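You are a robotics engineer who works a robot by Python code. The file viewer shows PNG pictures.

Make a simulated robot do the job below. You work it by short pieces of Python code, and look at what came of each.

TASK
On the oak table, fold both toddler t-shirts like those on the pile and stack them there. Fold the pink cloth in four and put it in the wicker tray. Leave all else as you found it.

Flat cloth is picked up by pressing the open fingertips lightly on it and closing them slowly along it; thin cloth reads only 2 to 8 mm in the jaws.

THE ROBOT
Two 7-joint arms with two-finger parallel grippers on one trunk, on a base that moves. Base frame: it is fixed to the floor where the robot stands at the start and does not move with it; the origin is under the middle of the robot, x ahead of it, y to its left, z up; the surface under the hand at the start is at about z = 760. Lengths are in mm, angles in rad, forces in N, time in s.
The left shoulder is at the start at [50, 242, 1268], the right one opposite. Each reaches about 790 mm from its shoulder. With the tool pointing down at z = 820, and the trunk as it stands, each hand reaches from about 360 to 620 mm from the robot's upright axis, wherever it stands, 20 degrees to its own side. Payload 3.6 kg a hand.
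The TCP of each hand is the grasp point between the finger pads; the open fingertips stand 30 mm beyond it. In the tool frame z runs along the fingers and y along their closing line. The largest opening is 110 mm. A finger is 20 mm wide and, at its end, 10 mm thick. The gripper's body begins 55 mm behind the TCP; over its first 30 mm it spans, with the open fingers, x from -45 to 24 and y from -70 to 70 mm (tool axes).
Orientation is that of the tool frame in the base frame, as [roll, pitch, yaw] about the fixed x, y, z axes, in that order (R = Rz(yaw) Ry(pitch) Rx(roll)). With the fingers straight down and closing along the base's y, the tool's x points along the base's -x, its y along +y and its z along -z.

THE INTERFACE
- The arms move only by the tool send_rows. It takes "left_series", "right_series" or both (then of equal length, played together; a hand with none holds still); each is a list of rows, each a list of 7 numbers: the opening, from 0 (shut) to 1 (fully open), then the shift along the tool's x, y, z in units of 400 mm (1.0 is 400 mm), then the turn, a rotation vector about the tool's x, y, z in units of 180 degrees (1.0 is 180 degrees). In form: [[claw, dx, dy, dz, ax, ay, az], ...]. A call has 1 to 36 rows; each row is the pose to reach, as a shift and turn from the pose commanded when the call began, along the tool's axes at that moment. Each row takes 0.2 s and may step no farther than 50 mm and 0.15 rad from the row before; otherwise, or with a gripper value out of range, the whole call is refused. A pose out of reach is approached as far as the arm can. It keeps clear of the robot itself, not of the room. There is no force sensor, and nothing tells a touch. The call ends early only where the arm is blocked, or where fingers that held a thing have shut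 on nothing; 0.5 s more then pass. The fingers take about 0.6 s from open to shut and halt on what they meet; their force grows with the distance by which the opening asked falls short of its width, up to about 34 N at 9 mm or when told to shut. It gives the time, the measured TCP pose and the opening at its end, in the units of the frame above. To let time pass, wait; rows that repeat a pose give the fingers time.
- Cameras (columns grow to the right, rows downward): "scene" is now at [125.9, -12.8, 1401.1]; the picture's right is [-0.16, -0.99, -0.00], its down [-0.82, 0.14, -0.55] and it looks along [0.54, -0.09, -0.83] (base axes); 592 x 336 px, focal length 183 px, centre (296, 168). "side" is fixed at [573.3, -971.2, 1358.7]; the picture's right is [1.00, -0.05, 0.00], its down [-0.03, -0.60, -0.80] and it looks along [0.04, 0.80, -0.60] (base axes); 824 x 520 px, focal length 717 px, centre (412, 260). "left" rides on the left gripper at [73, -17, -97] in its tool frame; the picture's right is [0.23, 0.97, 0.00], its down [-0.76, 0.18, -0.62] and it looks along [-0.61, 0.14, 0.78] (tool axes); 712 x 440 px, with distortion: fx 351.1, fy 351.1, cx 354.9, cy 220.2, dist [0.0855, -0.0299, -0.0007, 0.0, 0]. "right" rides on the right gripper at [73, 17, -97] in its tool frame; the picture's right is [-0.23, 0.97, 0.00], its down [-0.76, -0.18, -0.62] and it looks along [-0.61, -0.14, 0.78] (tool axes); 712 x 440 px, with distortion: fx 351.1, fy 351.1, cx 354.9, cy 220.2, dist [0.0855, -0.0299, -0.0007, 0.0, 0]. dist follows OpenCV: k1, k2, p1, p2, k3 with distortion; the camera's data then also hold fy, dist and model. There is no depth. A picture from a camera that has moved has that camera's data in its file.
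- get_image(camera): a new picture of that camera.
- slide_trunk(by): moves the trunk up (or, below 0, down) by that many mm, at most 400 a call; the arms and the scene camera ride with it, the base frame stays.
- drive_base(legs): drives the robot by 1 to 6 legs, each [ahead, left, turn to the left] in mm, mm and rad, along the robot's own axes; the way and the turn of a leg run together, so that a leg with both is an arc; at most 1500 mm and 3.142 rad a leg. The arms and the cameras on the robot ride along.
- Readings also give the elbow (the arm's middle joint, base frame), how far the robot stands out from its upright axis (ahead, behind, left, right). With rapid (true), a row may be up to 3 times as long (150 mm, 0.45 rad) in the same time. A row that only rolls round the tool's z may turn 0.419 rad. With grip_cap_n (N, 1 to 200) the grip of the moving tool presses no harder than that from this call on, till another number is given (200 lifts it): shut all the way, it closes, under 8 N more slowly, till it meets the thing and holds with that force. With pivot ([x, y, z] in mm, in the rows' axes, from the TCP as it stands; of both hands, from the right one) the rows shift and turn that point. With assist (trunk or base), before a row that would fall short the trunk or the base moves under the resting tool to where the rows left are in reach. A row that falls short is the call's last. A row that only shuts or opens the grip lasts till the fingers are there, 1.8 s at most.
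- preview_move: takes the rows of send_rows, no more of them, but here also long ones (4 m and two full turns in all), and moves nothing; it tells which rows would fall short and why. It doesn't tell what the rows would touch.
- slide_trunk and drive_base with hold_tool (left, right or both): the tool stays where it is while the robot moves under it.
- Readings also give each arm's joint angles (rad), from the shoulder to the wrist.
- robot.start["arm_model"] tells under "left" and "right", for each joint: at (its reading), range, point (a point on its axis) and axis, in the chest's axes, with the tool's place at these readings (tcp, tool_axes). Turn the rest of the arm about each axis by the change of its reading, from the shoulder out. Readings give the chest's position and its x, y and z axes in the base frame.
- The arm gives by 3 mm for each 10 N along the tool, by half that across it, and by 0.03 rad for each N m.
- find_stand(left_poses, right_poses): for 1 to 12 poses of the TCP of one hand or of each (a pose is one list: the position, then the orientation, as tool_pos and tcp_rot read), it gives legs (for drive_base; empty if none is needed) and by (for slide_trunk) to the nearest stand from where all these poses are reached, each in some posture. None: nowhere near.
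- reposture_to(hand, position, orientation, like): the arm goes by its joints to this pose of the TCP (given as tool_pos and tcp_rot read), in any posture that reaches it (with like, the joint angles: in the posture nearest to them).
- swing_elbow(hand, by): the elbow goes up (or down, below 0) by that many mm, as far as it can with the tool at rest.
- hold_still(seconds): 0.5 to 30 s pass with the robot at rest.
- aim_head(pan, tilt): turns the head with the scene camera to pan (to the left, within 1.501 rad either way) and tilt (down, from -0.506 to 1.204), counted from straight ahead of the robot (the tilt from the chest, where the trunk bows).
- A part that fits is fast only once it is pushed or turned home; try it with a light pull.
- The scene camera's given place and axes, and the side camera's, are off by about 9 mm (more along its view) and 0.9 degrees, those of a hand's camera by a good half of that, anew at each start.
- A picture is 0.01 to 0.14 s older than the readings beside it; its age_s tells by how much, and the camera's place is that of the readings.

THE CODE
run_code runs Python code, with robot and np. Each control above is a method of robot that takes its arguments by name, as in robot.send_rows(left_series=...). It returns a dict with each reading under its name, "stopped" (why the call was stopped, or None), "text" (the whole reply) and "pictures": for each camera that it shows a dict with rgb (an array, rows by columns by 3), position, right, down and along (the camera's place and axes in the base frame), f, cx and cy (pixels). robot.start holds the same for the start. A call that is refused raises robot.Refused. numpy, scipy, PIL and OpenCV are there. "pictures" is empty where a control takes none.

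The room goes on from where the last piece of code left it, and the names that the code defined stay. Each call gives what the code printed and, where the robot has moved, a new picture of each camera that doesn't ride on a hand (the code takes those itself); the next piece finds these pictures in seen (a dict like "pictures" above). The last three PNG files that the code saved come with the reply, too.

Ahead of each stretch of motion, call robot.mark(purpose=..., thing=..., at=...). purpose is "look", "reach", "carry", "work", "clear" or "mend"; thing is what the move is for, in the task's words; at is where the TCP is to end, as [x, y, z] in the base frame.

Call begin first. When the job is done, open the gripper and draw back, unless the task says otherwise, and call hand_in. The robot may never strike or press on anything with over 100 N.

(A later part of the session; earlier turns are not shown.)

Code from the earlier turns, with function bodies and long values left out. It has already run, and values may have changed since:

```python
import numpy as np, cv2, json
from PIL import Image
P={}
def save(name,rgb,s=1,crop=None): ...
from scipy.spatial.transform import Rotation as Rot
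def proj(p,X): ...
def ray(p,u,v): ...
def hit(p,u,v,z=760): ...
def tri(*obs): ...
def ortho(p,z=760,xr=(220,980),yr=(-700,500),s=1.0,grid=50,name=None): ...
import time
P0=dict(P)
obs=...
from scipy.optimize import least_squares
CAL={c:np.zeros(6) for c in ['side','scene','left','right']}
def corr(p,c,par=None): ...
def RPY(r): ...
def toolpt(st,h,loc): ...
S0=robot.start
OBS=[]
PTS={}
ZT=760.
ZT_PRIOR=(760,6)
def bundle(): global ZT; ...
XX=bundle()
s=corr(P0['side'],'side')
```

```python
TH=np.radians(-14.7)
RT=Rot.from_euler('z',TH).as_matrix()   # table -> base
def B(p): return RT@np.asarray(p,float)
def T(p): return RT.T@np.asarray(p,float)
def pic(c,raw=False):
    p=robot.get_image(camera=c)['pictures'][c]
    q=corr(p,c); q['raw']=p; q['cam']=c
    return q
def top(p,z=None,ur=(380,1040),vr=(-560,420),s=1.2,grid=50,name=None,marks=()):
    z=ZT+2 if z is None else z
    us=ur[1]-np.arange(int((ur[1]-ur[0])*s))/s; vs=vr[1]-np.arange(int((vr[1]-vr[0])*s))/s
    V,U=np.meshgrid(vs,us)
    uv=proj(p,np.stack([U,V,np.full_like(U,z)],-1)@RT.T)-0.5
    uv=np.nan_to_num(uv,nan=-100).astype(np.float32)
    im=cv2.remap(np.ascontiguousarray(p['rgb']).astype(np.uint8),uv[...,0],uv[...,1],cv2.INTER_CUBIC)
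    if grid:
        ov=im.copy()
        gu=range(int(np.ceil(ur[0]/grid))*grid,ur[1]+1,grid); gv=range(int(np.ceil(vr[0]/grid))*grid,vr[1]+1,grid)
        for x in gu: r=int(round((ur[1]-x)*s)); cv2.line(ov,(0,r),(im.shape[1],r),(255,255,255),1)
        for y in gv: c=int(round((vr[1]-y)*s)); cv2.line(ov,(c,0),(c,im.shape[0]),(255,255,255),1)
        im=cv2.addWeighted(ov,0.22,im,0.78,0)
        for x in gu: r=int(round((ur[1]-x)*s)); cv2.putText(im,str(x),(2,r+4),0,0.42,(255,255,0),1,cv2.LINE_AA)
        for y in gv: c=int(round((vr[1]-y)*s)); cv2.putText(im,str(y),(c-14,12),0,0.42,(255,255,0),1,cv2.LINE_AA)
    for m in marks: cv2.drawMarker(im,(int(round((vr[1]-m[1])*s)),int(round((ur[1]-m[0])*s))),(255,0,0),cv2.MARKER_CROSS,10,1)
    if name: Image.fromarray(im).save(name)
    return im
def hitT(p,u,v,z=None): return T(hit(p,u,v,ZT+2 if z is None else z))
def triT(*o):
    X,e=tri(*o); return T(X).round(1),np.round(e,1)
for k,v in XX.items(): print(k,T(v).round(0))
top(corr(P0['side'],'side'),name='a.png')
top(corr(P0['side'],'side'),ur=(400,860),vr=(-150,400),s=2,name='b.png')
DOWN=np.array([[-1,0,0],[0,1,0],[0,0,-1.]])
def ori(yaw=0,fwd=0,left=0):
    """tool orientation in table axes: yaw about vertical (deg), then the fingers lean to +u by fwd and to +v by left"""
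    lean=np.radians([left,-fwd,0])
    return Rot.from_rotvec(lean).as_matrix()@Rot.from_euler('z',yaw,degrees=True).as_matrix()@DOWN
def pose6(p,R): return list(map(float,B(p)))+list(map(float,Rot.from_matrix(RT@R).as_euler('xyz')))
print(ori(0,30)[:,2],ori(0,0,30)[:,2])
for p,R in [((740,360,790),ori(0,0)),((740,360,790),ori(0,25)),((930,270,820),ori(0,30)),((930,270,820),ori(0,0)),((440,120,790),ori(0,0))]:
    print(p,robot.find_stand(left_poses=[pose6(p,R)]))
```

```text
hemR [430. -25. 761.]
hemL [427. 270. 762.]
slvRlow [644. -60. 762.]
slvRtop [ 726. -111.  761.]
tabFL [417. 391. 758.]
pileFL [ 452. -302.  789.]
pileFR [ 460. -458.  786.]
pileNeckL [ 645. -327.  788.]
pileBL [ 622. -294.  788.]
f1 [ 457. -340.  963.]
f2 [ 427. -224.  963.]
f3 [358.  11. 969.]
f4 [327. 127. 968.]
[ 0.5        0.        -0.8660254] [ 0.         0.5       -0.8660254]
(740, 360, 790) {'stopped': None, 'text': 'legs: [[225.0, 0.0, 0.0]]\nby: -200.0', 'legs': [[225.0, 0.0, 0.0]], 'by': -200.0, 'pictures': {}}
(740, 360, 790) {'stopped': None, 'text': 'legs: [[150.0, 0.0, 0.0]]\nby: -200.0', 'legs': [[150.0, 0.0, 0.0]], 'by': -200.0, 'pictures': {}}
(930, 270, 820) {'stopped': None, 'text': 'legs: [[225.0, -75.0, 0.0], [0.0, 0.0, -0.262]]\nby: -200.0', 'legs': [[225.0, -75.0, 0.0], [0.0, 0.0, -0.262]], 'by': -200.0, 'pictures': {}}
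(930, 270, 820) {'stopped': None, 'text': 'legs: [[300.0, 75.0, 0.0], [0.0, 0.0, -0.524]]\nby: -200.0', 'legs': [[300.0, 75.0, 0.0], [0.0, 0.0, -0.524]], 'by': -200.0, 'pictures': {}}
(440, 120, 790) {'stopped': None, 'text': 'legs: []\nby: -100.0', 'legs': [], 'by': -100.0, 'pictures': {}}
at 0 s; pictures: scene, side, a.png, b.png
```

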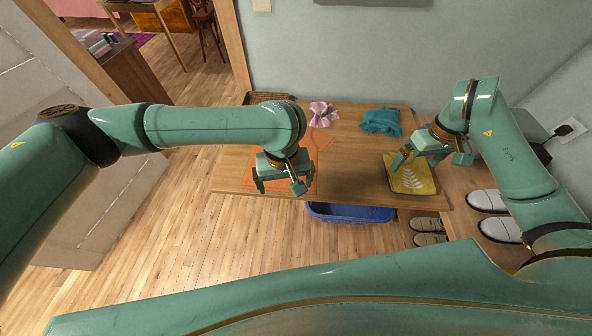

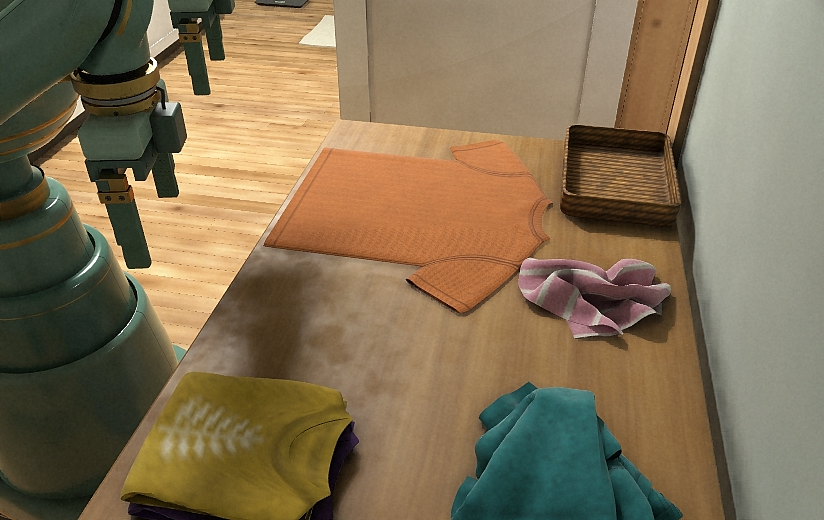

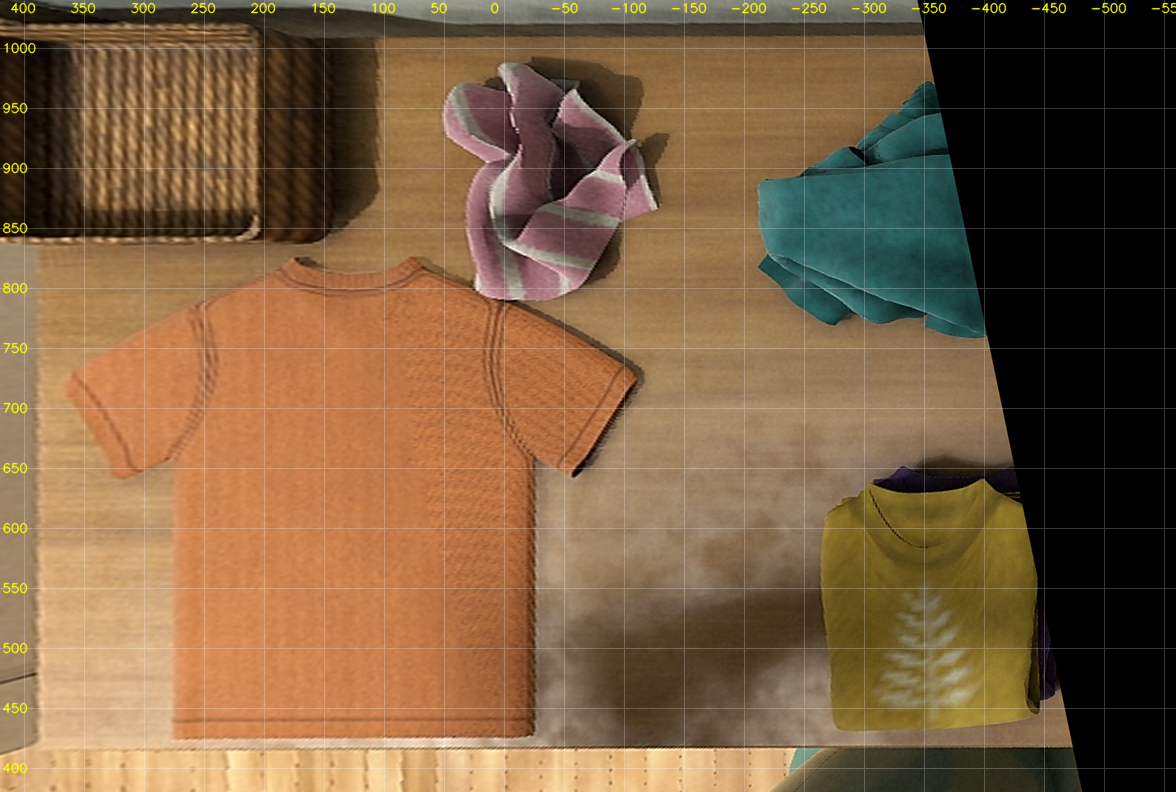

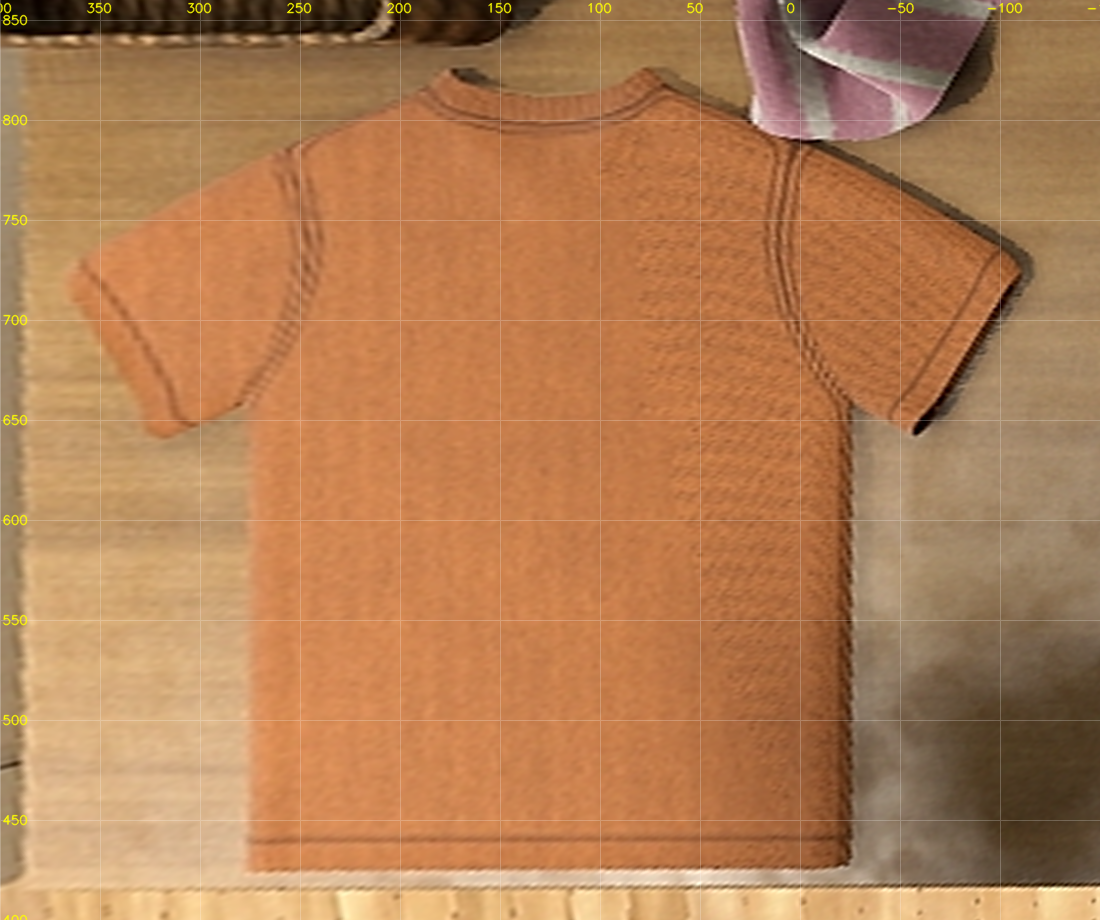

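```python
AM=robot.start['arm_model']
def _rot(a,t):
    K=np.array([[0,-a[2],a[1]],[a[2],0,-a[0]],[-a[1],a[0],0]]); return np.eye(3)+np.sin(t)*K+(1-np.cos(t))*K@K
ARM={}
for h in AM:
    m=AM[h]; ax=np.array(m['axis']); ax/=np.linalg.norm(ax,axis=1)[:,None]
    R0=np.array(m['tool_axes']).T; U,_,Vt=np.linalg.svd(R0)
    ARM[h]=dict(q0=np.array(m['at']),pt=np.array(m['point']),ax=ax,tcp=np.array(m['tcp']),R0=U@Vt,lim=np.array(m['range']))
def fk(h,q):
    a=ARM[h];R=np.eye(3);t=np.zeros(3);pts=[];axs=[]
    for i in range(7):
        pts.append(R@a['pt'][i]+t);axs.append(R@a['ax'][i])
        Ri=_rot(a['ax'][i],q[i]-a['q0'][i]); t=t+R@(a['pt'][i]-Ri@a['pt'][i]); R=R@Ri
    return R@a['tcp']+t,R@a['R0'],np.array(pts),np.array(axs)
def ik(h,p,R,q,it=60,w=0.15):
    a=ARM[h];q=np.array(q,float);lo,hi=a['lim'].T;mid=(lo+hi)/2;half=(hi-lo)/2
    for k in range(it):
        P_,R_,pts,axs=fk(h,q)
        e=np.r_[(p-P_)/300,Rot.from_matrix(R@R_.T).as_rotvec()]
        J=np.vstack([np.cross(axs,P_-pts).T/300,axs.T])
        Ji=J.T@np.linalg.inv(J@J.T+1e-3*np.eye(6))
        g=-((q-mid)/half)**5*w*(k<it-8)
        dq=Ji@e+(np.eye(7)-np.linalg.pinv(J)@J)@g
        dq*=min(1,0.3/max(1e-9,np.abs(dq).max())); q=np.clip(q+dq,lo+.02,hi-.02)
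    P_,R_,pts,axs=fk(h,q)
    return q,np.linalg.norm(p-P_),np.linalg.norm(Rot.from_matrix(R@R_.T).as_rotvec()),pts
for h in ARM:
    P_,R_,pts,axs=fk(h,ARM[h]['q0'])
    print(h,np.linalg.norm(pts[3]-pts[1]),np.linalg.norm(pts[5]-pts[3]),np.linalg.norm(P_-pts[5]))
    for q4 in (0.035,1,2,2.5):
        q=ARM[h]['q0'].copy();q[3]=q4;pts=fk(h,q)[2];print(q4,np.linalg.norm(pts[5]-pts[1]).round())
    print(fk(h,np.zeros(7))[0].round(),fk(h,np.zeros(7))[1].round(2))
print(robot.start['text'])
print([m for m in dir(robot) if not m.startswith('_')])
r=robot.preview_move(left_series=[[1,-0.1*i,0,0.05*i,0,0,0] for i in range(1,11)])
print(r)
```

```text
left 313.3360177189976 289.47379846887696 189.98344664733295
0.035 601.0
1 555.0
2 374.0
2.5 246.0
[  20.  242. -790.] [[-1. -0.  0.]
 [-0.  1. -0.]
 [-0. -0. -1.]]
right 313.3547829537631 289.45940993514097 189.9631806429867
0.035 601.0
1 555.0
2 374.0
2.5 246.0
[  20. -241. -790.] [[-1. -0.  0.]
 [-0.  1. -0.]
 [-0. -0. -1.]]
clock: 0.0
left_tool_pos: [350.2, -14.4, 999.4]
left_tcp_rot: [3.142, 0.0, -3.138]
left_grip_width: 110.0
left_joint angles: [1.443, 0.199, -1.614, 1.878, 1.95, -1.885, 2.292]
left_elbow: [354.0, 275.1, 1201.1]
right_tool_pos: [355.8, -380.4, 992.6]
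right_tcp_rot: [3.138, -0.007, -3.14]
right_grip_width: 110.0
right_joint angles: [0.227, 0.829, 0.0, 2.11, 2.82, 2.864, 2.288]
right_elbow: [109.2, -471.9, 1063.2]
trunk travel left (down, up): [-383.0, 380.0]
robot x, y, heading: [-1.5, 2.6, 0.002]
stands out: [420.0, 280.0, 330.0, 550.0]
chest position: [30.6, -0.2, 1269.3]
chest axes: [[0.9965, 0.0, -0.084], [0.0, 1.0, 0.0002], [0.084, -0.0002, 0.9965]]
head pan, tilt: [-0.164, 0.986]
['Refused', 'start']
{'stopped': None, 'text': 'left hand would fall short: row 6, 7, 8, 9, 10 (row 6: the arm is stretched; short by 29.0 mm and 0.0 rad; no clear posture reaches the last pose from here; it does with the base 100.0 mm ahead and 0.0 to the left and the trunk moved by -300.0; with assist the robot looks for a place from which the rows are in reach)', 'left hand would fall short': 'row 6, 7, 8, 9, 10 (row 6: the arm is stretched; short by 29.0 mm and 0.0 rad; no clear posture reaches the last pose from here; it does with the base 100.0 mm ahead and 0.0 to the left and the trunk moved by -300.0; with assist the robot looks for a place from which the rows are in reach)', 'pictures': {}}
at 0 s; pictures: scene, side
```

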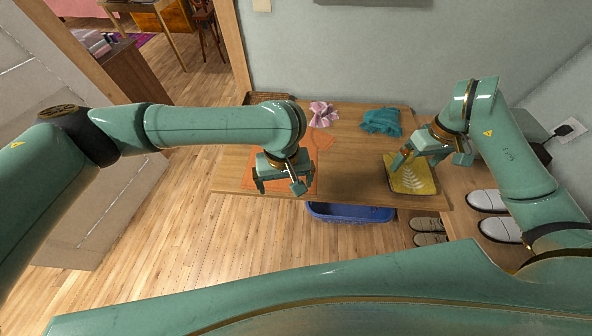

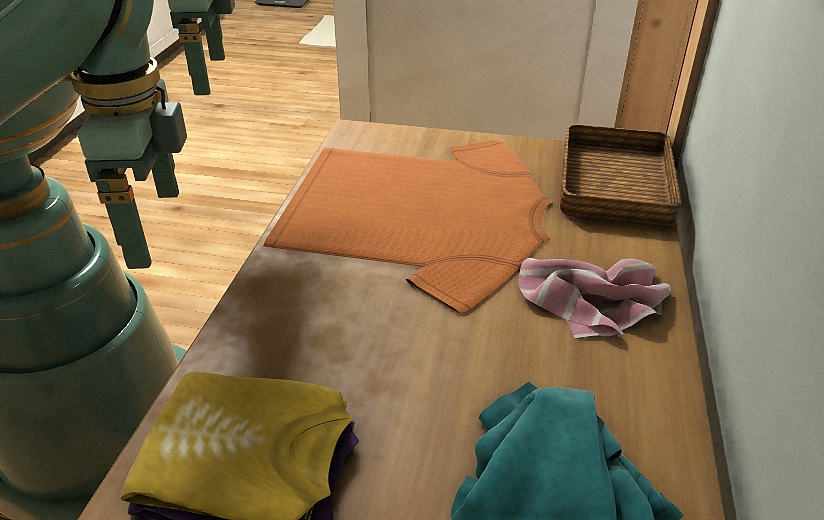

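```python
from scipy.spatial.transform import Slerp
ST=dict(robot.start)
CMD={}
def meas(h,st=None):
    st=st or ST
    return T(st[h+'_tool_pos']),RT.T@RPY(st[h+'_tcp_rot'])
for h in ('left','right'):
    p,R=meas(h); CMD[h]=[p,R,1.0]
def rel(h,p,R,g,base=None):
    p0,R0,_=base or CMD[h]
    d=R0.T@(np.asarray(p,float)-p0)/400; a=Rot.from_matrix(R0.T@R).as_rotvec()/np.pi
    return [float(np.clip(g,0,1))]+[float(x) for x in d]+[float(x) for x in a]
def pv(L=None,R=None):
    kw={}
    if L: kw['left_series']=[rel('left',*w) for w in L]
    if R: kw['right_series']=[rel('right',*w) for w in R]
    return robot.preview_move(**kw)['text']
for x in (330,290,250,210):
    print(x,pv(L=[(T([x,60,900]),RT.T@DOWN,1),(T([x,60,790]),RT.T@DOWN,1)]))
l=corr(P0['left'],'left');sc=corr(P0['scene'],'scene')
print(triT((l,413/1.5,118/1.5),(sc,190+463/4,60+570/4)))
for z in (200,300,400): print(z,hitT(sc,190+650/4,60+650/4,z),hitT(l,350/1.5,28/1.5,z))
```

```text
330 every row is in reach
290 every row is in reach
250 every row is in reach
210 left hand would fall short: row 1, 2 (row 1: the arm would meet the robot's body; short by 85.0 mm and 0.0 rad; another posture of the arm reaches the last pose; with assist the robot looks for a place from which the rows are in reach)
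(array([462.5,  13.5, 594.3]), array([2.6, 2.6]))
200 [ 518.18884254 -306.07474912  200.        ] [ 531.57806627 -125.14201989  200.        ]
300 [ 485.42283663 -278.94754954  300.        ] [ 502.95410374 -106.763848    300.        ]
400 [ 452.65683072 -251.82034997  400.        ] [474.3301412  -88.38567611 400.        ]
at 0 s; pictures: scene, side
```

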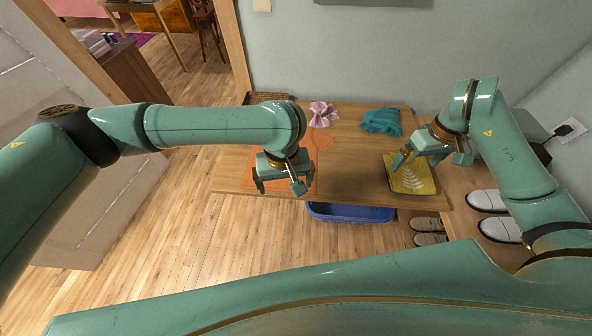

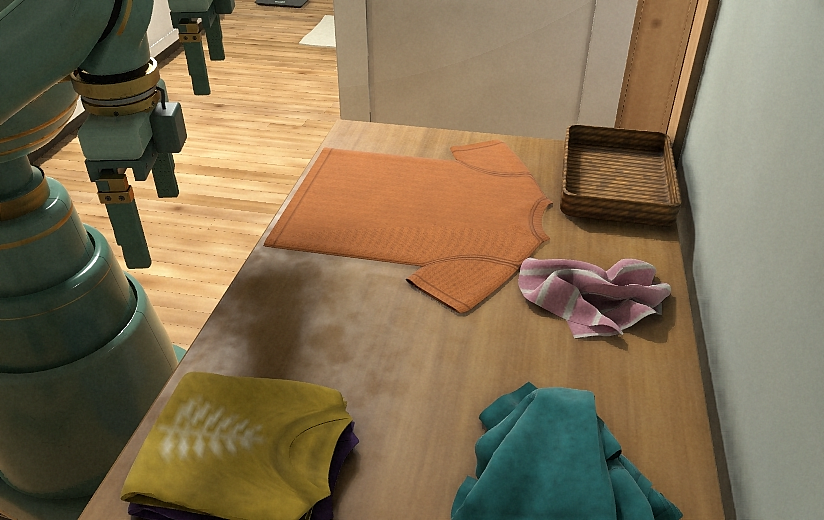

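```python
def chest_for(bu,bv,hd,by,tilt=0.084):
    Rz=Rot.from_euler('z',hd,degrees=True).as_matrix()
    return np.array([bu,bv,1269.3+by])+Rz@np.array([32,-3,0]), Rz@Rot.from_euler('y',tilt).as_matrix()
def chest_now():
    return T(ST['chest position']), RT.T@np.array(ST['chest axes']).T
def tcp(tip,R): return np.asarray(tip,float)-30*R[:,2]
def segd(a,b,c,d):
    t=np.linspace(0,1,12)[:,None]
    return np.linalg.norm((a+(b-a)*t)[:,None]-(c+(d-c)*t)[None],axis=2).min()
def simulate(ch,seq,q0=None,verbose=False):
    """seq: list of dict hand->(tip,R)"""
    cp,cR=ch; q={h:np.array((q0 or {}).get(h,ST[h+'_joint angles'])) for h in ARM}
    worst=dict(err=0,reach=0,lim=9,gap=999)
    for i,s in enumerate(seq):
        L={}
        for h,(tip,R) in s.items():
            q[h],e,er,pts=ik(h,cR.T@(tcp(tip,R)-cp),cR.T@R,q[h],it=40)
            lim=np.minimum(q[h]-ARM[h]['lim'][:,0],ARM[h]['lim'][:,1]-q[h])
            reach=np.linalg.norm(pts[5]-pts[1]); W=pts@cR.T+cp
            L[h]=[W[1],W[3],W[5],tcp(tip,R)-70*R[:,2]]
            worst['err']=max(worst['err'],e+300*er);worst['reach']=max(worst['reach'],reach);worst['lim']=min(worst['lim'],np.delete(lim,3).min())
            if verbose: print(i,h,q[h].round(2),round(e+300*er,1),round(reach),W[3].round())
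        if len(L)==2:
            g=min(segd(L['left'][a],L['left'][a+1],L['right'][b],L['right'][b+1]) for a in range(3) for b in range(3))
            worst['gap']=min(worst['gap'],g)
            if verbose: print('  gap',round(g))
    return {k:round(float(v),2) for k,v in worst.items()}
c=124.5
def foldseq(s,far,near,tl=30):
    out=[]
    for t in (0,.5,1):
        out.append({far:((712,c+s*(81+140*np.cos(np.pi*t)),760+110*np.sin(np.pi*t)),ori(0,0,s*tl*t)),
                    near:((440,c+s*(81+55*np.cos(np.pi*t)),760+50*np.sin(np.pi*t)),ori(0,0,s*tl*t))})
    return out
for bu,bv,hd,by in [(140,160,30,-130),(150,130,30,-130),(150,160,35,-150),(160,160,25,-150),(160,130,25,-150),(160,130,35,-150),(160,100,30,-150)]:
    print((bu,bv,hd,by),simulate(chest_for(bu,bv,hd,by),foldseq(-1,'right','left')+foldseq(1,'right','left')))
print(simulate(chest_for(170,124,0,-150),foldseq(-1,'right','left')+foldseq(1,'left','right')))
```

```text
(140, 160, 30, -130) {'err': 302.68, 'reach': 571.94, 'lim': 0.02, 'gap': 10.79}
(150, 130, 30, -130) {'err': 221.36, 'reach': 584.53, 'lim': 0.02, 'gap': 35.47}
(150, 160, 35, -150) {'err': 333.56, 'reach': 538.54, 'lim': 0.02, 'gap': 12.93}
(160, 160, 25, -150) {'err': 254.13, 'reach': 573.49, 'lim': 0.02, 'gap': 43.79}
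(160, 130, 25, -150) {'err': 257.49, 'reach': 591.92, 'lim': 0.02, 'gap': 65.19}
(160, 130, 35, -150) {'err': 256.88, 'reach': 552.1, 'lim': 0.02, 'gap': 32.25}
(160, 100, 30, -150) {'err': 215.96, 'reach': 593.1, 'lim': 0.02, 'gap': 67.35}
{'err': 378.27, 'reach': 601.35, 'lim': 0.02, 'gap': 90.28}
at 0 s; pictures: none, as the robot has not moved
```

```python
np.set_printoptions(suppress=True,linewidth=150)
print(simulate(chest_for(160,130,30,-150),foldseq(-1,'right','left')+foldseq(1,'right','left'),verbose=True))
print(simulate(chest_for(170,124,0,-150),foldseq(-1,'right','left')+foldseq(1,'left','right'),verbose=True))
```

```text
0 right [0.18 0.59 0.31 1.84 2.46 2.84 2.27] 0.4 411 [ 461. -187.  867.]
0 left [ 0.89 -0.38 -1.63  1.27  1.63 -2.19  2.09] 214.3 518 [330. 339. 924.]
  gap 159
1 right [ 1.1   0.9  -0.93  1.81  2.84  2.84  2.98] 96.6 417 [ 606. -160. 1021.]
1 left [ 1.17 -0.33 -1.58  1.64  1.72 -1.79  1.97] 0.0 451 [369. 379. 985.]
  gap 201
2 right [ 1.09  0.25 -1.07  1.07  2.56  2.84  2.98] 14.8 546 [585.  34. 965.]
2 left [ 0.94  0.02 -1.49  1.79  1.53 -1.53  1.58] 0.0 422 [302. 461. 914.]
  gap 204
3 right [ 1.01 -0.38  0.27  0.83  1.95  2.12  2.98] 25.4 573 [489. 163. 964.]
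3 left [ 1.31  0.16 -1.71  1.91  1.76 -1.83  1.84] 0.0 394 [ 329.  526. 1008.]
  gap 108
4 right [ 1.05 -0.38  0.81  1.79  0.94  2.84  1.6 ] 222.7 422 [501. 156. 966.]
4 left [ 1.62 -0.24 -1.85  1.77  2.08 -1.91  2.12] 0.0 425 [ 392.  424. 1099.]
  gap 48
5 right [ 1.45 -0.37  1.87  1.8   1.43  2.1   1.42] 0.0 420 [ 537.  165. 1047.]
5 left [ 1.25 -0.38 -1.89  1.37  2.17 -2.48  2.43] 118.9 502 [ 376.  367. 1000.]
  gap 131
{'err': 222.72, 'reach': 573.03, 'lim': 0.02, 'gap': 47.64}
0 right [ 0.75 -0.06  0.    1.32  2.    2.62  2.07] 0.0 510 [ 437. -102.  891.]
0 left [ 1.31 -0.21 -1.75  1.63  1.79 -1.8   2.44] 0.0 455 [ 501.  270. 1012.]
  gap 90
1 right [ 0.97 -0.38  0.2   1.23  0.86  2.84  1.72] 235.5 524 [465. -10. 955.]
1 left [ 1.34  0.14 -1.65  2.08  1.64 -1.64  2.44] 0.0 355 [ 519.  379. 1020.]
  gap 93
2 right [ 1.08 -0.38 -0.42  0.46  2.    2.33  2.89] 190.1 597 [475.   7. 985.]
2 left [ 0.88  0.53 -1.45  2.24  1.26 -1.43  2.02] 0.0 316 [427. 496. 923.]
  gap 183
3 left [ 1.27  0.59 -1.38  1.32  1.81 -1.77  1.26] 0.0 510 [ 478.  512. 1019.]
3 right [ 0.07 -0.38 -0.8   1.65  1.29  2.84  2.43] 214.9 449 [237.  15. 836.]
  gap 268
4 left [ 1.63  0.13 -1.65  1.14  2.17 -2.11  1.73] 0.0 536 [ 534.  376. 1108.]
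4 right [-0.22 -0.38 -0.59  2.14  0.94  2.84  1.72] 378.3 339 [160.  11. 840.]
  gap 274
5 left [ 1.35 -0.38 -1.41  0.05  1.42 -2.    1.42] 261.5 601 [ 489.  220. 1038.]
5 right [-0.14 -0.33 -0.43  2.22  2.22  2.56  2.51] 0.0 319 [183.  -9. 828.]
  gap 201
{'err': 378.27, 'reach': 601.35, 'lim': 0.02, 'gap': 90.28}
at 0 s; pictures: none, as the robot has not moved
```

```python
Z={}
for h in ARM:
    P_,R_,pts,axs=fk(h,np.zeros(7)); Z[h]=dict(tcp=P_,R=R_,pts=pts,ax=axs); print(h,axs.round(2).tolist(),pts.round().tolist())
def sub1(w,a,b):
    a=a-w*(w@a);b=b-w*(w@b); return np.arctan2(w@np.cross(a,b),a@b)
def dec3(w1,w2,w3,R):
    # R = rot(w1)rot(w2)rot(w3)
    b=R@w3; c12=w1@w2; al=(c12*(w2@w3)-w1@b)/(c12**2-1); be=(c12*(w1@b)-w2@w3)/(c12**2-1)
    cr=np.cross(w1,w2); g2=(1-al*al-be*be-2*al*be*c12)/(cr@cr)
    if g2<0: return []
    out=[]
    for sg in (1,-1):
        z=al*w1+be*w2+sg*np.sqrt(g2)*cr
        t2=sub1(w2,w3,z);t1=sub1(w1,z,b)
        R3=(_rot(w1,t1)@_rot(w2,t2)).T@R
        e=np.cross(w3,[0.3,0.5,0.7]); out.append((t1,t2,sub1(w3,e,R3@e)))
    return out
Q4=np.linspace(0.1,2.51,200)
for h in ARM:
    z=Z[h]; z['d4']=np.array([np.linalg.norm(z['pts'][3]+_rot(z['ax'][3],t)@(z['pts'][5]-z['pts'][3])-z['pts'][1]) for t in Q4])
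def allik(h,p,R,n=48):
    z=Z[h];S=z['pts'][1];W=p+R@z['R'].T@(z['pts'][5]-z['tcp']);d=np.linalg.norm(W-S)
    k0=z['d4'].argmax()
    if d>z['d4'].max() or d<z['d4'][-1]: return [],d
    q4=np.interp(-d,-z['d4'][k0:],Q4[k0:]);R4=_rot(z['ax'][3],q4)
    w0=z['pts'][3]+R4@(z['pts'][5]-z['pts'][3])-S;w0/=np.linalg.norm(w0);w1=(W-S)/d
    cr=np.cross(w0,w1);R0=_rot(cr/np.linalg.norm(cr),np.arccos(np.clip(w0@w1,-1,1)))
    lo,hi=ARM[h]['lim'].T;out=[]
    for ps in np.linspace(-np.pi,np.pi,n,endpoint=False):
        Rs=_rot(w1,ps)@R0
        for a in dec3(*z['ax'][:3],Rs):
            if not all(lo[i]<a[i]<hi[i] for i in range(3)): continue
            for b in dec3(*z['ax'][4:],(Rs@R4).T@R@z['R'].T):
                q=np.r_[a,q4,b]; m=np.delete(np.minimum(q-lo,hi-q),3).min()
                if m>0: out.append((m,q,S+Rs@(z['pts'][3]-S),W))
    return out,d
def best(h,ch,tip,R,br):
    cp,cR=ch; o,d=allik(h,cR.T@(tcp(tip,R)-cp),cR.T@R)
    o=[x for x in o if np.sign(x[1][5])==br]
    if not o: return None,d,0
    b=max(o,key=lambda x:x[0]); return (b[0],b[1],cR@b[2]+cp,cR@b[3]+cp),d,len(o)
def sim2(ch,seq,brs={'left':(-1,1),'right':(-1,1)}):
    for i,s in enumerate(seq):
        for h,(tip,R) in s.items():
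            t=f'{i} {h:5s}'
            for br in brs[h]:
                b,d,n=best(h,ch,tip,R,br)
                t+=f' | d{d:.0f} '+('none'+' '*62 if b is None else f'n{n:2d} m{b[0]:.2f} {b[1].round(1)} {b[2].round()}')
            print(t)
sim2(chest_for(160,130,30,-150),foldseq(-1,'right','left')+foldseq(1,'right','left'))
sim2(chest_for(170,124,0,-150),foldseq(-1,'right','left')+foldseq(1,'left','right'))
```

```text
left [[0.0, -1.0, 0.0], [1.0, 0.0, 0.0], [-0.0, 0.0, 1.0], [0.0, -1.0, 0.0], [-0.0, 0.0, 1.0], [-0.0, -0.87, 0.5], [-0.0, 0.0, 1.0]] [[20.0, 174.0, 0.0], [20.0, 242.0, 0.0], [20.0, 242.0, -93.0], [49.0, 242.0, -312.0], [20.0, 242.0, -404.0], [20.0, 242.0, -600.0], [20.0, 242.0, -655.0]]
right [[0.0, -1.0, 0.0], [-1.0, 0.0, -0.0], [0.0, -0.0, -1.0], [0.0, -1.0, 0.0], [0.0, -0.0, -1.0], [0.0, -0.87, -0.5], [0.0, -0.0, -1.0]] [[20.0, -174.0, 0.0], [19.0, -241.0, 0.0], [19.0, -241.0, -93.0], [49.0, -241.0, -312.0], [20.0, -241.0, -404.0], [20.0, -241.0, -600.0], [20.0, -241.0, -655.0]]
0 right | d411 n36 m1.08 [ 0.2  1.3 -0.4  1.8  1.8 -1.7  1.4] [ 510. -296. 1035.] | d411 n32 m0.42 [-0.7  2.1  0.   1.8 -1.6  0.8 -2.4] [ 577. -224. 1202.]
0 left  | d534 none                                                               | d534 none                                                              
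1 right | d417 n12 m0.66 [ 1.8  1.  -1.9  1.8  2.2 -2.   2. ] [ 619. -167. 1140.] | d417 n11 m0.55 [ 1.8  1.  -1.9  1.8 -2.2  2.  -2.4] [ 619. -167. 1140.]
1 left  | d451 n10 m0.07 [ 1.2 -0.3 -1.6  1.6  1.7 -1.8  2. ] [369. 379. 987.] | d451 n 7 m0.07 [ 1.2 -0.3 -1.6  1.6 -2.5  1.8 -2.3] [369. 379. 987.]
2 right | d546 n14 m0.67 [ 1.5  0.3 -1.9  1.1  2.2 -2.1  2.1] [ 619.   42. 1059.] | d546 n10 m0.55 [ 1.6  0.3 -2.   1.1 -2.2  2.  -2.5] [ 619.   49. 1074.]
2 left  | d421 n21 m0.42 [ 1.1  0.  -1.6  1.8  1.6 -1.4  1.6] [321. 472. 943.] | d421 n17 m0.42 [ 1.1  0.  -1.6  1.8 -2.4  1.4 -2.3] [321. 472. 943.]
3 right | d573 n23 m0.52 [ 1.4  0.1 -1.6  0.8  1.9 -1.7  1.7] [ 593.   88. 1038.] | d573 n15 m0.52 [ 1.4  0.1 -1.6  0.8 -2.3  1.7 -2.4] [ 593.   88. 1038.]
3 left  | d394 n17 m0.57 [ 1.2  0.2 -1.6  1.9  1.8 -2.   1.9] [315. 522. 976.] | d394 n15 m0.52 [ 1.5  0.1 -1.9  1.9 -2.3  1.6 -2.3] [ 348.  523. 1059.]
4 right | d438 n16 m0.93 [ 1.2  0.8 -1.   1.7  1.9 -1.9  1.9] [ 619. -119. 1023.] | d438 n13 m0.81 [ 1.6  0.8 -1.6  1.7 -2.   1.5 -2.2] [ 631. -129. 1102.]
4 left  | d425 n 9 m0.22 [ 1.3 -0.2 -1.6  1.8  2.2 -2.5  2.4] [367. 428. 999.] | d425 n 7 m0.20 [ 1.4 -0.2 -1.7  1.8 -2.6  2.2 -2.4] [ 384.  431. 1052.]
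5 right | d420 n34 m1.11 [ 0.2  0.8 -0.1  1.8  1.7 -1.7  1.3] [ 490. -226.  911.] | d420 n29 m0.48 [ 1.4  1.3 -1.8  1.8 -1.6  0.8 -2.5] [ 566. -256. 1084.]
5 left  | d507 none                                                               | d507 none                                                              
0 right | d510 n24 m0.98 [ 1.4  0.6 -1.5  1.3  1.9 -1.7  1.2] [ 487. -268. 1040.] | d510 n18 m0.33 [ 0.8  0.2 -0.3  1.3  2.5  2.5  2.4] [ 442. -166.  901.]
0 left  | d455 n14 m0.21 [ 1.1 -0.2 -1.6  1.6  1.7 -2.1  2.5] [472. 275. 951.] | d455 n10 m0.20 [ 1.3 -0.2 -1.7  1.6 -2.6  1.9 -1.9] [496. 272. 997.]
1 right | d539 n14 m0.52 [ 1.6  0.1 -1.6  1.1  2.1 -2.2  1.8] [ 534. -127. 1098.] | d539 n11 m0.33 [ 1.9  0.  -2.2  1.1 -1.7  1.7 -2.7] [ 528. -101. 1180.]
1 left  | d354 n18 m0.55 [ 1.3  0.1 -1.6  2.1  1.6 -1.7  2.4] [510. 380. 996.] | d354 n15 m0.50 [ 1.6  0.1 -1.8  2.1 -2.3  1.3 -1.5] [ 533.  367. 1087.]
2 right | d663 none                                                               | d663 none                                                              
2 left  | d316 n22 m0.94 [ 1.   0.5 -1.6  2.2  1.2 -1.3  2.1] [448. 498. 948.] | d316 n16 m0.31 [ 1.5  0.4 -2.1  2.2 -2.5  0.9 -1.3] [ 512.  467. 1060.]
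3 left  | d510 n24 m0.99 [ 1.4  0.6 -1.6  1.3  1.9 -1.6  1.2] [ 485.  514. 1042.] | d510 n18 m0.34 [ 0.8  0.2 -0.3  1.3  2.5  2.5  2.4] [442. 413. 901.]
3 right | d460 n14 m0.19 [ 1.1 -0.2 -1.5  1.6  1.7 -2.1  2.5] [469. -26. 951.] | d460 n11 m0.18 [ 1.2 -0.2 -1.7  1.6 -2.6  1.9 -1.9] [493. -24. 996.]
4 left  | d536 n13 m0.54 [ 1.6  0.1 -1.6  1.1  2.1 -2.2  1.8] [ 534.  376. 1099.] | d536 n10 m0.33 [ 1.9  0.  -2.2  1.1 -1.7  1.6 -2.7] [ 528.  348. 1182.]
4 right | d359 n18 m0.53 [ 1.2  0.1 -1.6  2.1  1.6 -1.8  2.4] [ 509. -131.  995.] | d359 n15 m0.50 [ 1.5  0.1 -1.7  2.1 -2.4  1.5 -1.6] [ 528. -125. 1054.]
5 left  | d659 none                                                               | d659 none                                                              
5 right | d319 n23 m0.92 [ 1.   0.5 -1.6  2.2  1.2 -1.3  2.1] [ 450. -249.  946.] | d319 n16 m0.32 [ 1.5  0.4 -2.1  2.2 -2.5  0.9 -1.3] [ 513. -218. 1058.]
at 0 s; pictures: none, as the robot has not moved
```

```python
def score(ch,seq):
    w=9
    for s in seq:
        for h,(tip,R) in s.items():
            cp,cR=ch; o,d=allik(h,cR.T@(tcp(tip,R)-cp),cR.T@R,n=24)
            m=max([x[0] for x in o if x[1][5]<0],default=-0.2)
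            w=min(w,m/0.3,(595-d)/30)
            if w<-0.5: return w
    return w
def foldends(s,far,near,tl=25,fw=10):
    out=[]
    for t in (0,1):
        out.append({far:((712,c+s*(81+140*np.cos(np.pi*t)),760),ori(0,fw,s*tl*t)),
                    near:((442,c+s*(81+55*np.cos(np.pi*t)),760),ori(0,0,s*tl*t))})
    return out
import itertools
t0=time.time();res=[]
for bu,bv,hd,by in itertools.product((120,160),(20,60,100,140),(15,25,35,45),(-100,-170)):
    ch=chest_for(bu,bv,hd,by)
    a=score(ch,foldends(-1,'right','left'));b=score(ch,foldends(1,'right','left'))
    res.append((round(min(a,b),2),round(a,2),round(b,2),bu,bv,hd,by))
for k in (0,1,2):
    print(k);[print(r) for r in sorted(res,key=lambda r:-r[k])[:6]]
print(time.time()-t0)
```

```text
0
(-0.67, -0.67, -0.67, 120, 20, 45, -100)
(-0.67, -0.67, -0.67, 120, 20, 45, -170)
(-0.67, -0.67, np.float64(-0.19), 120, 60, 35, -170)
(-0.67, -0.67, -0.67, 120, 60, 45, -100)
(-0.67, -0.67, -0.67, 120, 60, 45, -170)
(-0.67, -0.67, -0.67, 120, 100, 25, -170)
1
(np.float64(-1.11), np.float64(0.15), np.float64(-1.11), 160, 100, 15, -170)
(np.float64(-1.05), np.float64(0.12), np.float64(-1.05), 160, 20, 35, -100)
(np.float64(-1.37), np.float64(0.09), np.float64(-1.37), 160, 60, 25, -100)
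(np.float64(-0.78), np.float64(0.08), np.float64(-0.78), 160, 60, 25, -170)
(-0.67, np.float64(0.02), -0.67, 160, 20, 35, -170)
(np.float64(-1.85), np.float64(-0.2), np.float64(-1.85), 160, 20, 25, -170)
2
(-0.67, -0.67, np.float64(0.31), 160, 20, 45, -100)
(-0.67, -0.67, np.float64(0.25), 160, 60, 35, -170)
(-0.67, -0.67, np.float64(0.24), 160, 100, 25, -170)
(-0.67, -0.67, np.float64(0.15), 160, 20, 45, -170)
(-0.67, -0.67, np.float64(0.04), 160, 140, 25, -100)
(-0.67, -0.67, np.float64(0.0), 160, 100, 35, -100)
2.361186981201172
at 0 s; pictures: none, as the robot has not moved
```

```python
for x in (560,590,620,650,680,710,740,770,800,850):
    t=pv(L=[(T([x,242,790]),RT.T@DOWN,1)]); print(x,t[t.find('rad;')+4:][:130] if 'short' in t else t)
```

```text
560 every row is in reach
590  the last pose is in reach with the trunk moved by -100.0 mm; with assist the robot looks for a place from which the rows are in r
620  the last pose is in reach with the trunk moved by -150.0 mm; with assist the robot looks for a place from which the rows are in r
650  the last pose is in reach with the trunk moved by -200.0 mm; with assist the robot looks for a place from which the rows are in r
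680  the last pose is in reach with the trunk moved by -250.0 mm; with assist the robot looks for a place from which the rows are in r
710  the last pose is in reach with the trunk moved by -300.0 mm; with assist the robot looks for a place from which the rows are in r
740  the last pose is in reach with the trunk moved by -350.0 mm; with assist the robot looks for a place from which the rows are in r
770  the last pose is in reach with the trunk moved by -350.0 mm; with assist the robot looks for a place from which the rows are in r
800  no clear posture reaches the last pose from here; it does with the base 100.0 mm ahead and 0.0 to the left and the trunk moved by
850  no clear posture reaches the last pose from here; it does with the base 200.0 mm ahead and 0.0 to the left and the trunk moved by
at 0 s; pictures: scene, side
```

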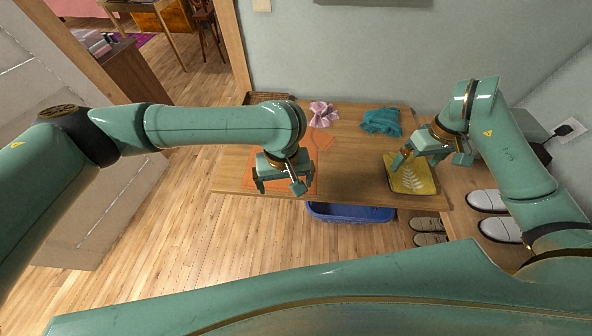

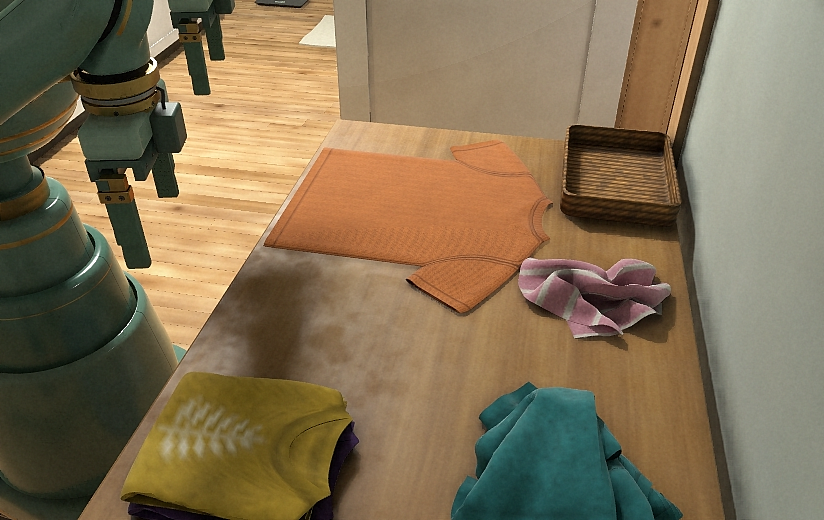

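```python
def foldends(s,far,near,tl=10,tn=20,fw0=0,fw1=15,uf=712):
    out=[]
    for t in (0,1):
        out.append({far:((uf,c+s*(81+140*np.cos(np.pi*t)),760),ori(0,fw1 if t else fw0,s*tl*t)),
                    near:((444,c+s*(81+55*np.cos(np.pi*t)),760),ori(0,0,s*tn*t))})
    return out
res=[]
for bu,bv,hd,by in itertools.product((140,170),(20,50,80,110,140),(0,10,20,30,40),(-100,-160)):
    ch=chest_for(bu,bv,hd,by)
    a=score(ch,foldends(-1,'right','left'));b=score(ch,foldends(1,'right','left',fw0=10,tn=10));b2=score(ch,foldends(1,'left','right'))
    res.append(tuple(round(float(x),2) for x in (min(a,b),min(a,b2),a,b))+(bu,bv,hd,by))
for k in (0,1,2,3):
    print(k);[print(r) for r in sorted(res,key=lambda r:-r[k])[:5]]
```

```text
0
(-0.67, -3.71, -0.67, -0.2, 140, 20, 40, -160)
(-0.67, -4.02, -0.67, 0.04, 140, 50, 40, -100)
(-0.67, -3.58, -0.67, 0.57, 140, 50, 40, -160)
(-0.67, -2.64, -0.67, -0.67, 140, 80, 30, -100)
(-0.67, -2.17, -0.67, -0.05, 140, 80, 30, -160)
1
(-1.88, 0.43, 0.52, -1.88, 170, 140, 0, -160)
(-2.87, 0.4, 0.52, -2.87, 170, 50, 10, -160)
(-2.58, 0.36, 0.36, -2.58, 170, 110, 0, -160)
(-2.11, 0.22, 0.63, -2.11, 170, 80, 10, -160)
(-2.37, 0.09, 0.54, -2.37, 170, 140, 0, -100)
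2
(-2.39, -0.67, 0.77, -2.39, 170, 20, 20, -160)
(-2.11, 0.22, 0.63, -2.11, 170, 80, 10, -160)
(-2.59, -0.67, 0.61, -2.59, 170, 80, 10, -100)
(-2.37, 0.09, 0.54, -2.37, 170, 140, 0, -100)
(-2.87, -0.67, 0.53, -2.87, 170, 20, 20, -100)
3
(-0.67, -2.6, -0.67, 0.72, 170, 50, 40, -160)
(-0.67, -1.66, -0.67, 0.72, 170, 110, 30, -100)
(-0.67, -1.61, -0.67, 0.69, 170, 140, 20, -160)
(-0.67, -1.16, -0.67, 0.63, 170, 110, 30, -160)
(-0.67, -3.07, -0.67, 0.59, 170, 50, 40, -100)
at 0 s; pictures: none, as the robot has not moved
```

```python
sc=corr(P0['scene'],'scene'); sd=corr(P0['side'],'side')
top(sc,z=0,ur=(0,1300),vr=(-1300,1200),s=0.45,grid=100,name='a.png')
save('b.png',P0['side']['rgb'],3,(0,200,300,520))
for z in (100,200,300): print(z,hitT(sd,186,349,z).round(),hitT(sd,20,505,z).round(),hitT(sd,45,519,z).round())
```

```text
100 [-16. 368. 100.] [-140. -115.  100.] [ -72. -133.  100.]
200 [ 50. 276. 200.] [ -65. -169.  200.] [  -3. -185.  200.]
300 [115. 184. 300.] [  10. -222.  300.] [  67. -238.  300.]
at 0 s; pictures: a.png, b.png
```

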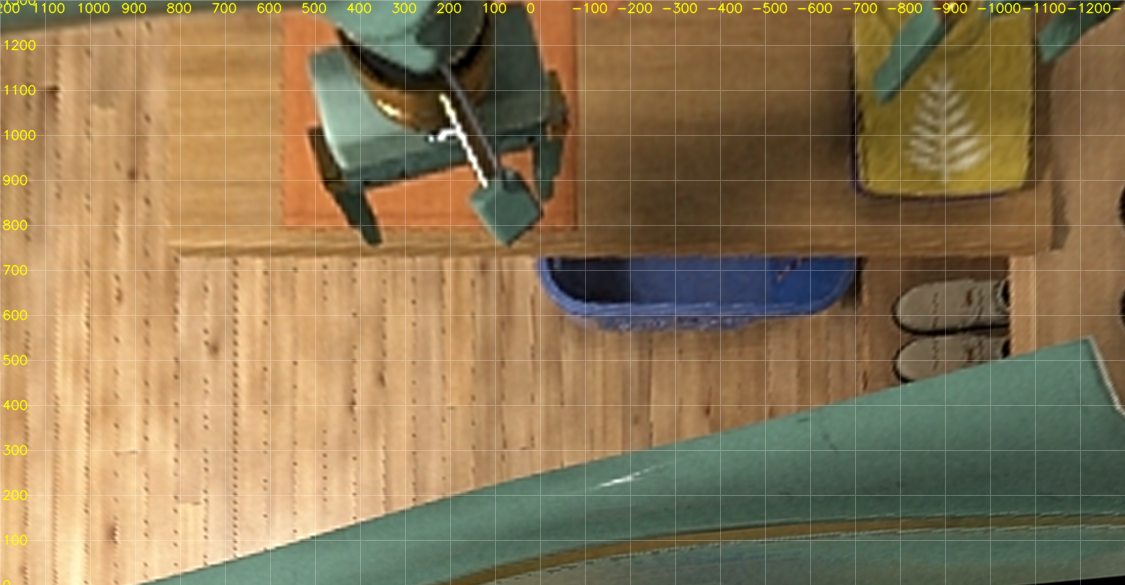

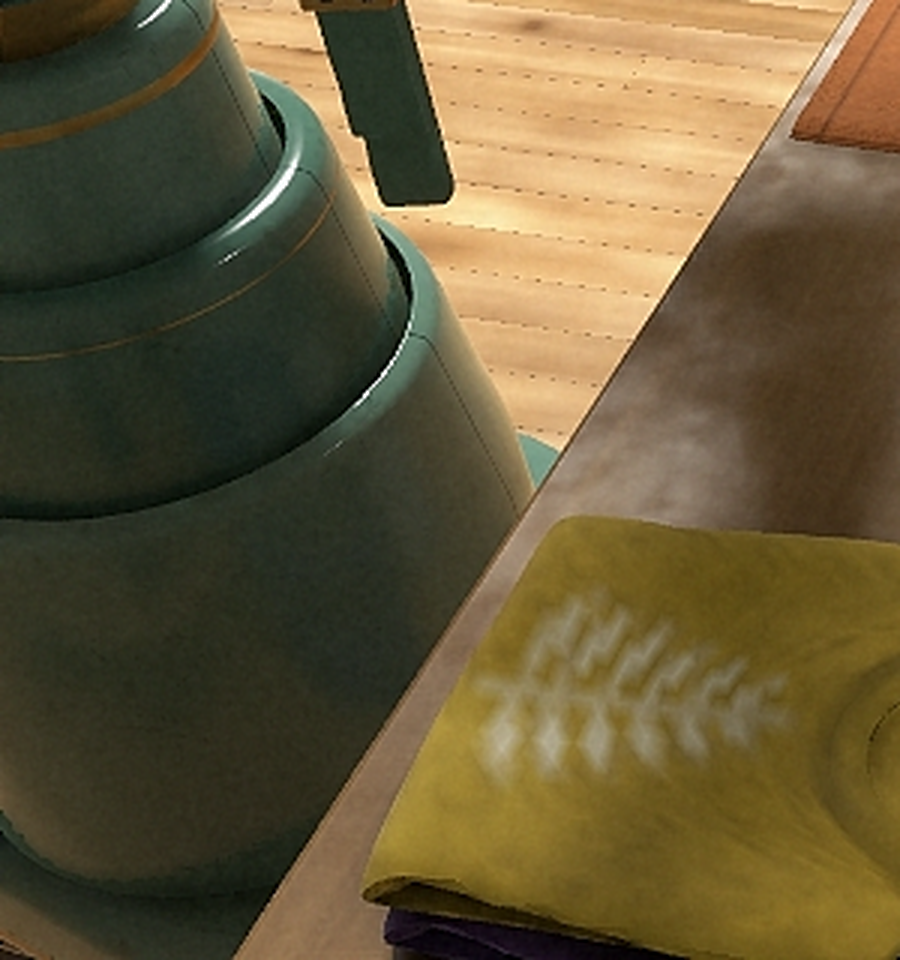

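```python
def upd(r,reset=()):
    for k,v in r.items():
        if k not in('pictures','text'): ST[k]=v
    for h in reset:
        p,R=meas(h); CMD[h][0]=p; CMD[h][1]=R
    if r.get('stopped'): print('STOPPED',r['stopped'])
def base_now():
    x,y,h=ST['robot x, y, heading']; p=T([x,y,0]); return p[0],p[1],np.degrees(h-TH)
def leg_to(u,v,hd):
    u0,v0,h0=base_now(); th=np.radians(hd-h0); a=np.radians(h0)
    d=np.array([[np.cos(a),np.sin(a)],[-np.sin(a),np.cos(a)]])@[u-u0,v-v0]
    if abs(th)>1e-4:
        V=np.array([[np.sin(th),-(1-np.cos(th))],[1-np.cos(th),np.sin(th)]])/th; d=np.linalg.solve(V,d)
    return [float(d[0]),float(d[1]),float(th)]
def mark(purpose,thing,at): robot.mark(purpose=purpose,thing=thing,at=[round(float(x),1) for x in B(at)])
def tipnow(h): p,R=meas(h); return p+30*R[:,2]
def status():
    print('t',ST['clock'],'base',np.round(base_now(),1),'chest',T(ST['chest position']).round(0),'tilt',round(-ST['chest axes'][0][2],3),'trunk',ST['trunk travel left (down, up)'])
    for h in('left','right'):
        p,R=meas(h); print(f" {h}: tip {tipnow(h).round(1)} off {(p-CMD[h][0]).round(1)} ang {np.degrees(Rot.from_matrix(R@CMD[h][1].T).magnitude()):.1f} w {ST[h+'_grip_width']} q {np.round(ST[h+'_joint angles'],2)} el {T(ST[h+'_elbow']).round()}")
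mark('reach','orange t-shirt',(712,-100,790))
t0=time.time()
r=robot.drive_base(legs=[leg_to(165,124,0)]); upd(r,('left','right')); print(r['text']); status(); print(time.time()-t0)
```

```text
clock: 2.7
left_tool_pos: [521.5, -29.2, 999.1]
left_tcp_rot: [-3.141, 0.0, 2.883]
left_grip_width: 110.0
left_joint angles: [1.442, 0.199, -1.614, 1.878, 1.95, -1.885, 2.292]
left_elbow: [601.1, 249.0, 1201.0]
right_tool_pos: [432.3, -384.1, 993.1]
right_tcp_rot: [3.138, -0.007, 2.881]
right_grip_width: 110.0
right_joint angles: [0.229, 0.829, -0.002, 2.11, 2.82, 2.866, 2.288]
right_elbow: [171.0, -409.1, 1064.0]
trunk travel left (down, up): [-383.0, 380.0]
robot x, y, heading: [189.7, 75.9, -0.258]
stands out: [420.0, 290.0, 330.0, 550.0]
chest position: [216.4, 66.9, 1269.2]
chest axes: [[0.9627, -0.2575, -0.0836], [0.2584, 0.966, 0.0004], [0.0807, -0.022, 0.9965]]
head pan, tilt: [-0.164, 0.986]
t 2.7 base [164.2 121.6  -0.1] chest [ 192.  120. 1269.] tilt 0.084 trunk [-383.0, 380.0]
 left: tip [511.8 104.1 969.1] off [0. 0. 0.] ang 0.0 w 110.0 q [ 1.44  0.2  -1.61  1.88  1.95 -1.88  2.29] el [ 518.  393. 1201.]
 right: tip [ 515.4 -261.7  963.1] off [0. 0. 0.] ang 0.0 w 110.0 q [ 0.23  0.83 -0.    2.11  2.82  2.87  2.29] el [ 269. -352. 1064.]
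1.8202290534973145
at 3 s; pictures: scene, side
```

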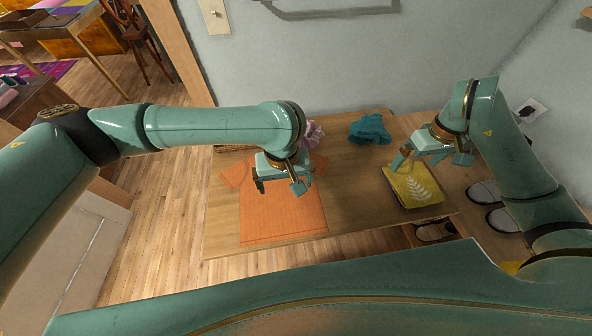

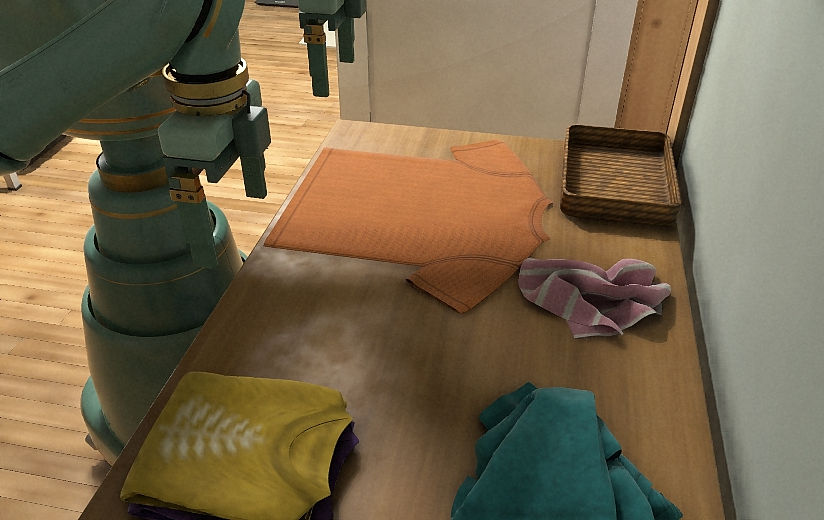

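```python
P1={c:pic(c) for c in CAL}
save('a.png',P1['left']['rgb'],1.6);save('b.png',P1['right']['rgb'],1.6);save('c.png',P1['scene']['rgb'],4,(190,90,480,280))
```

```text
at 3 s; pictures: a.png, b.png, c.png
```

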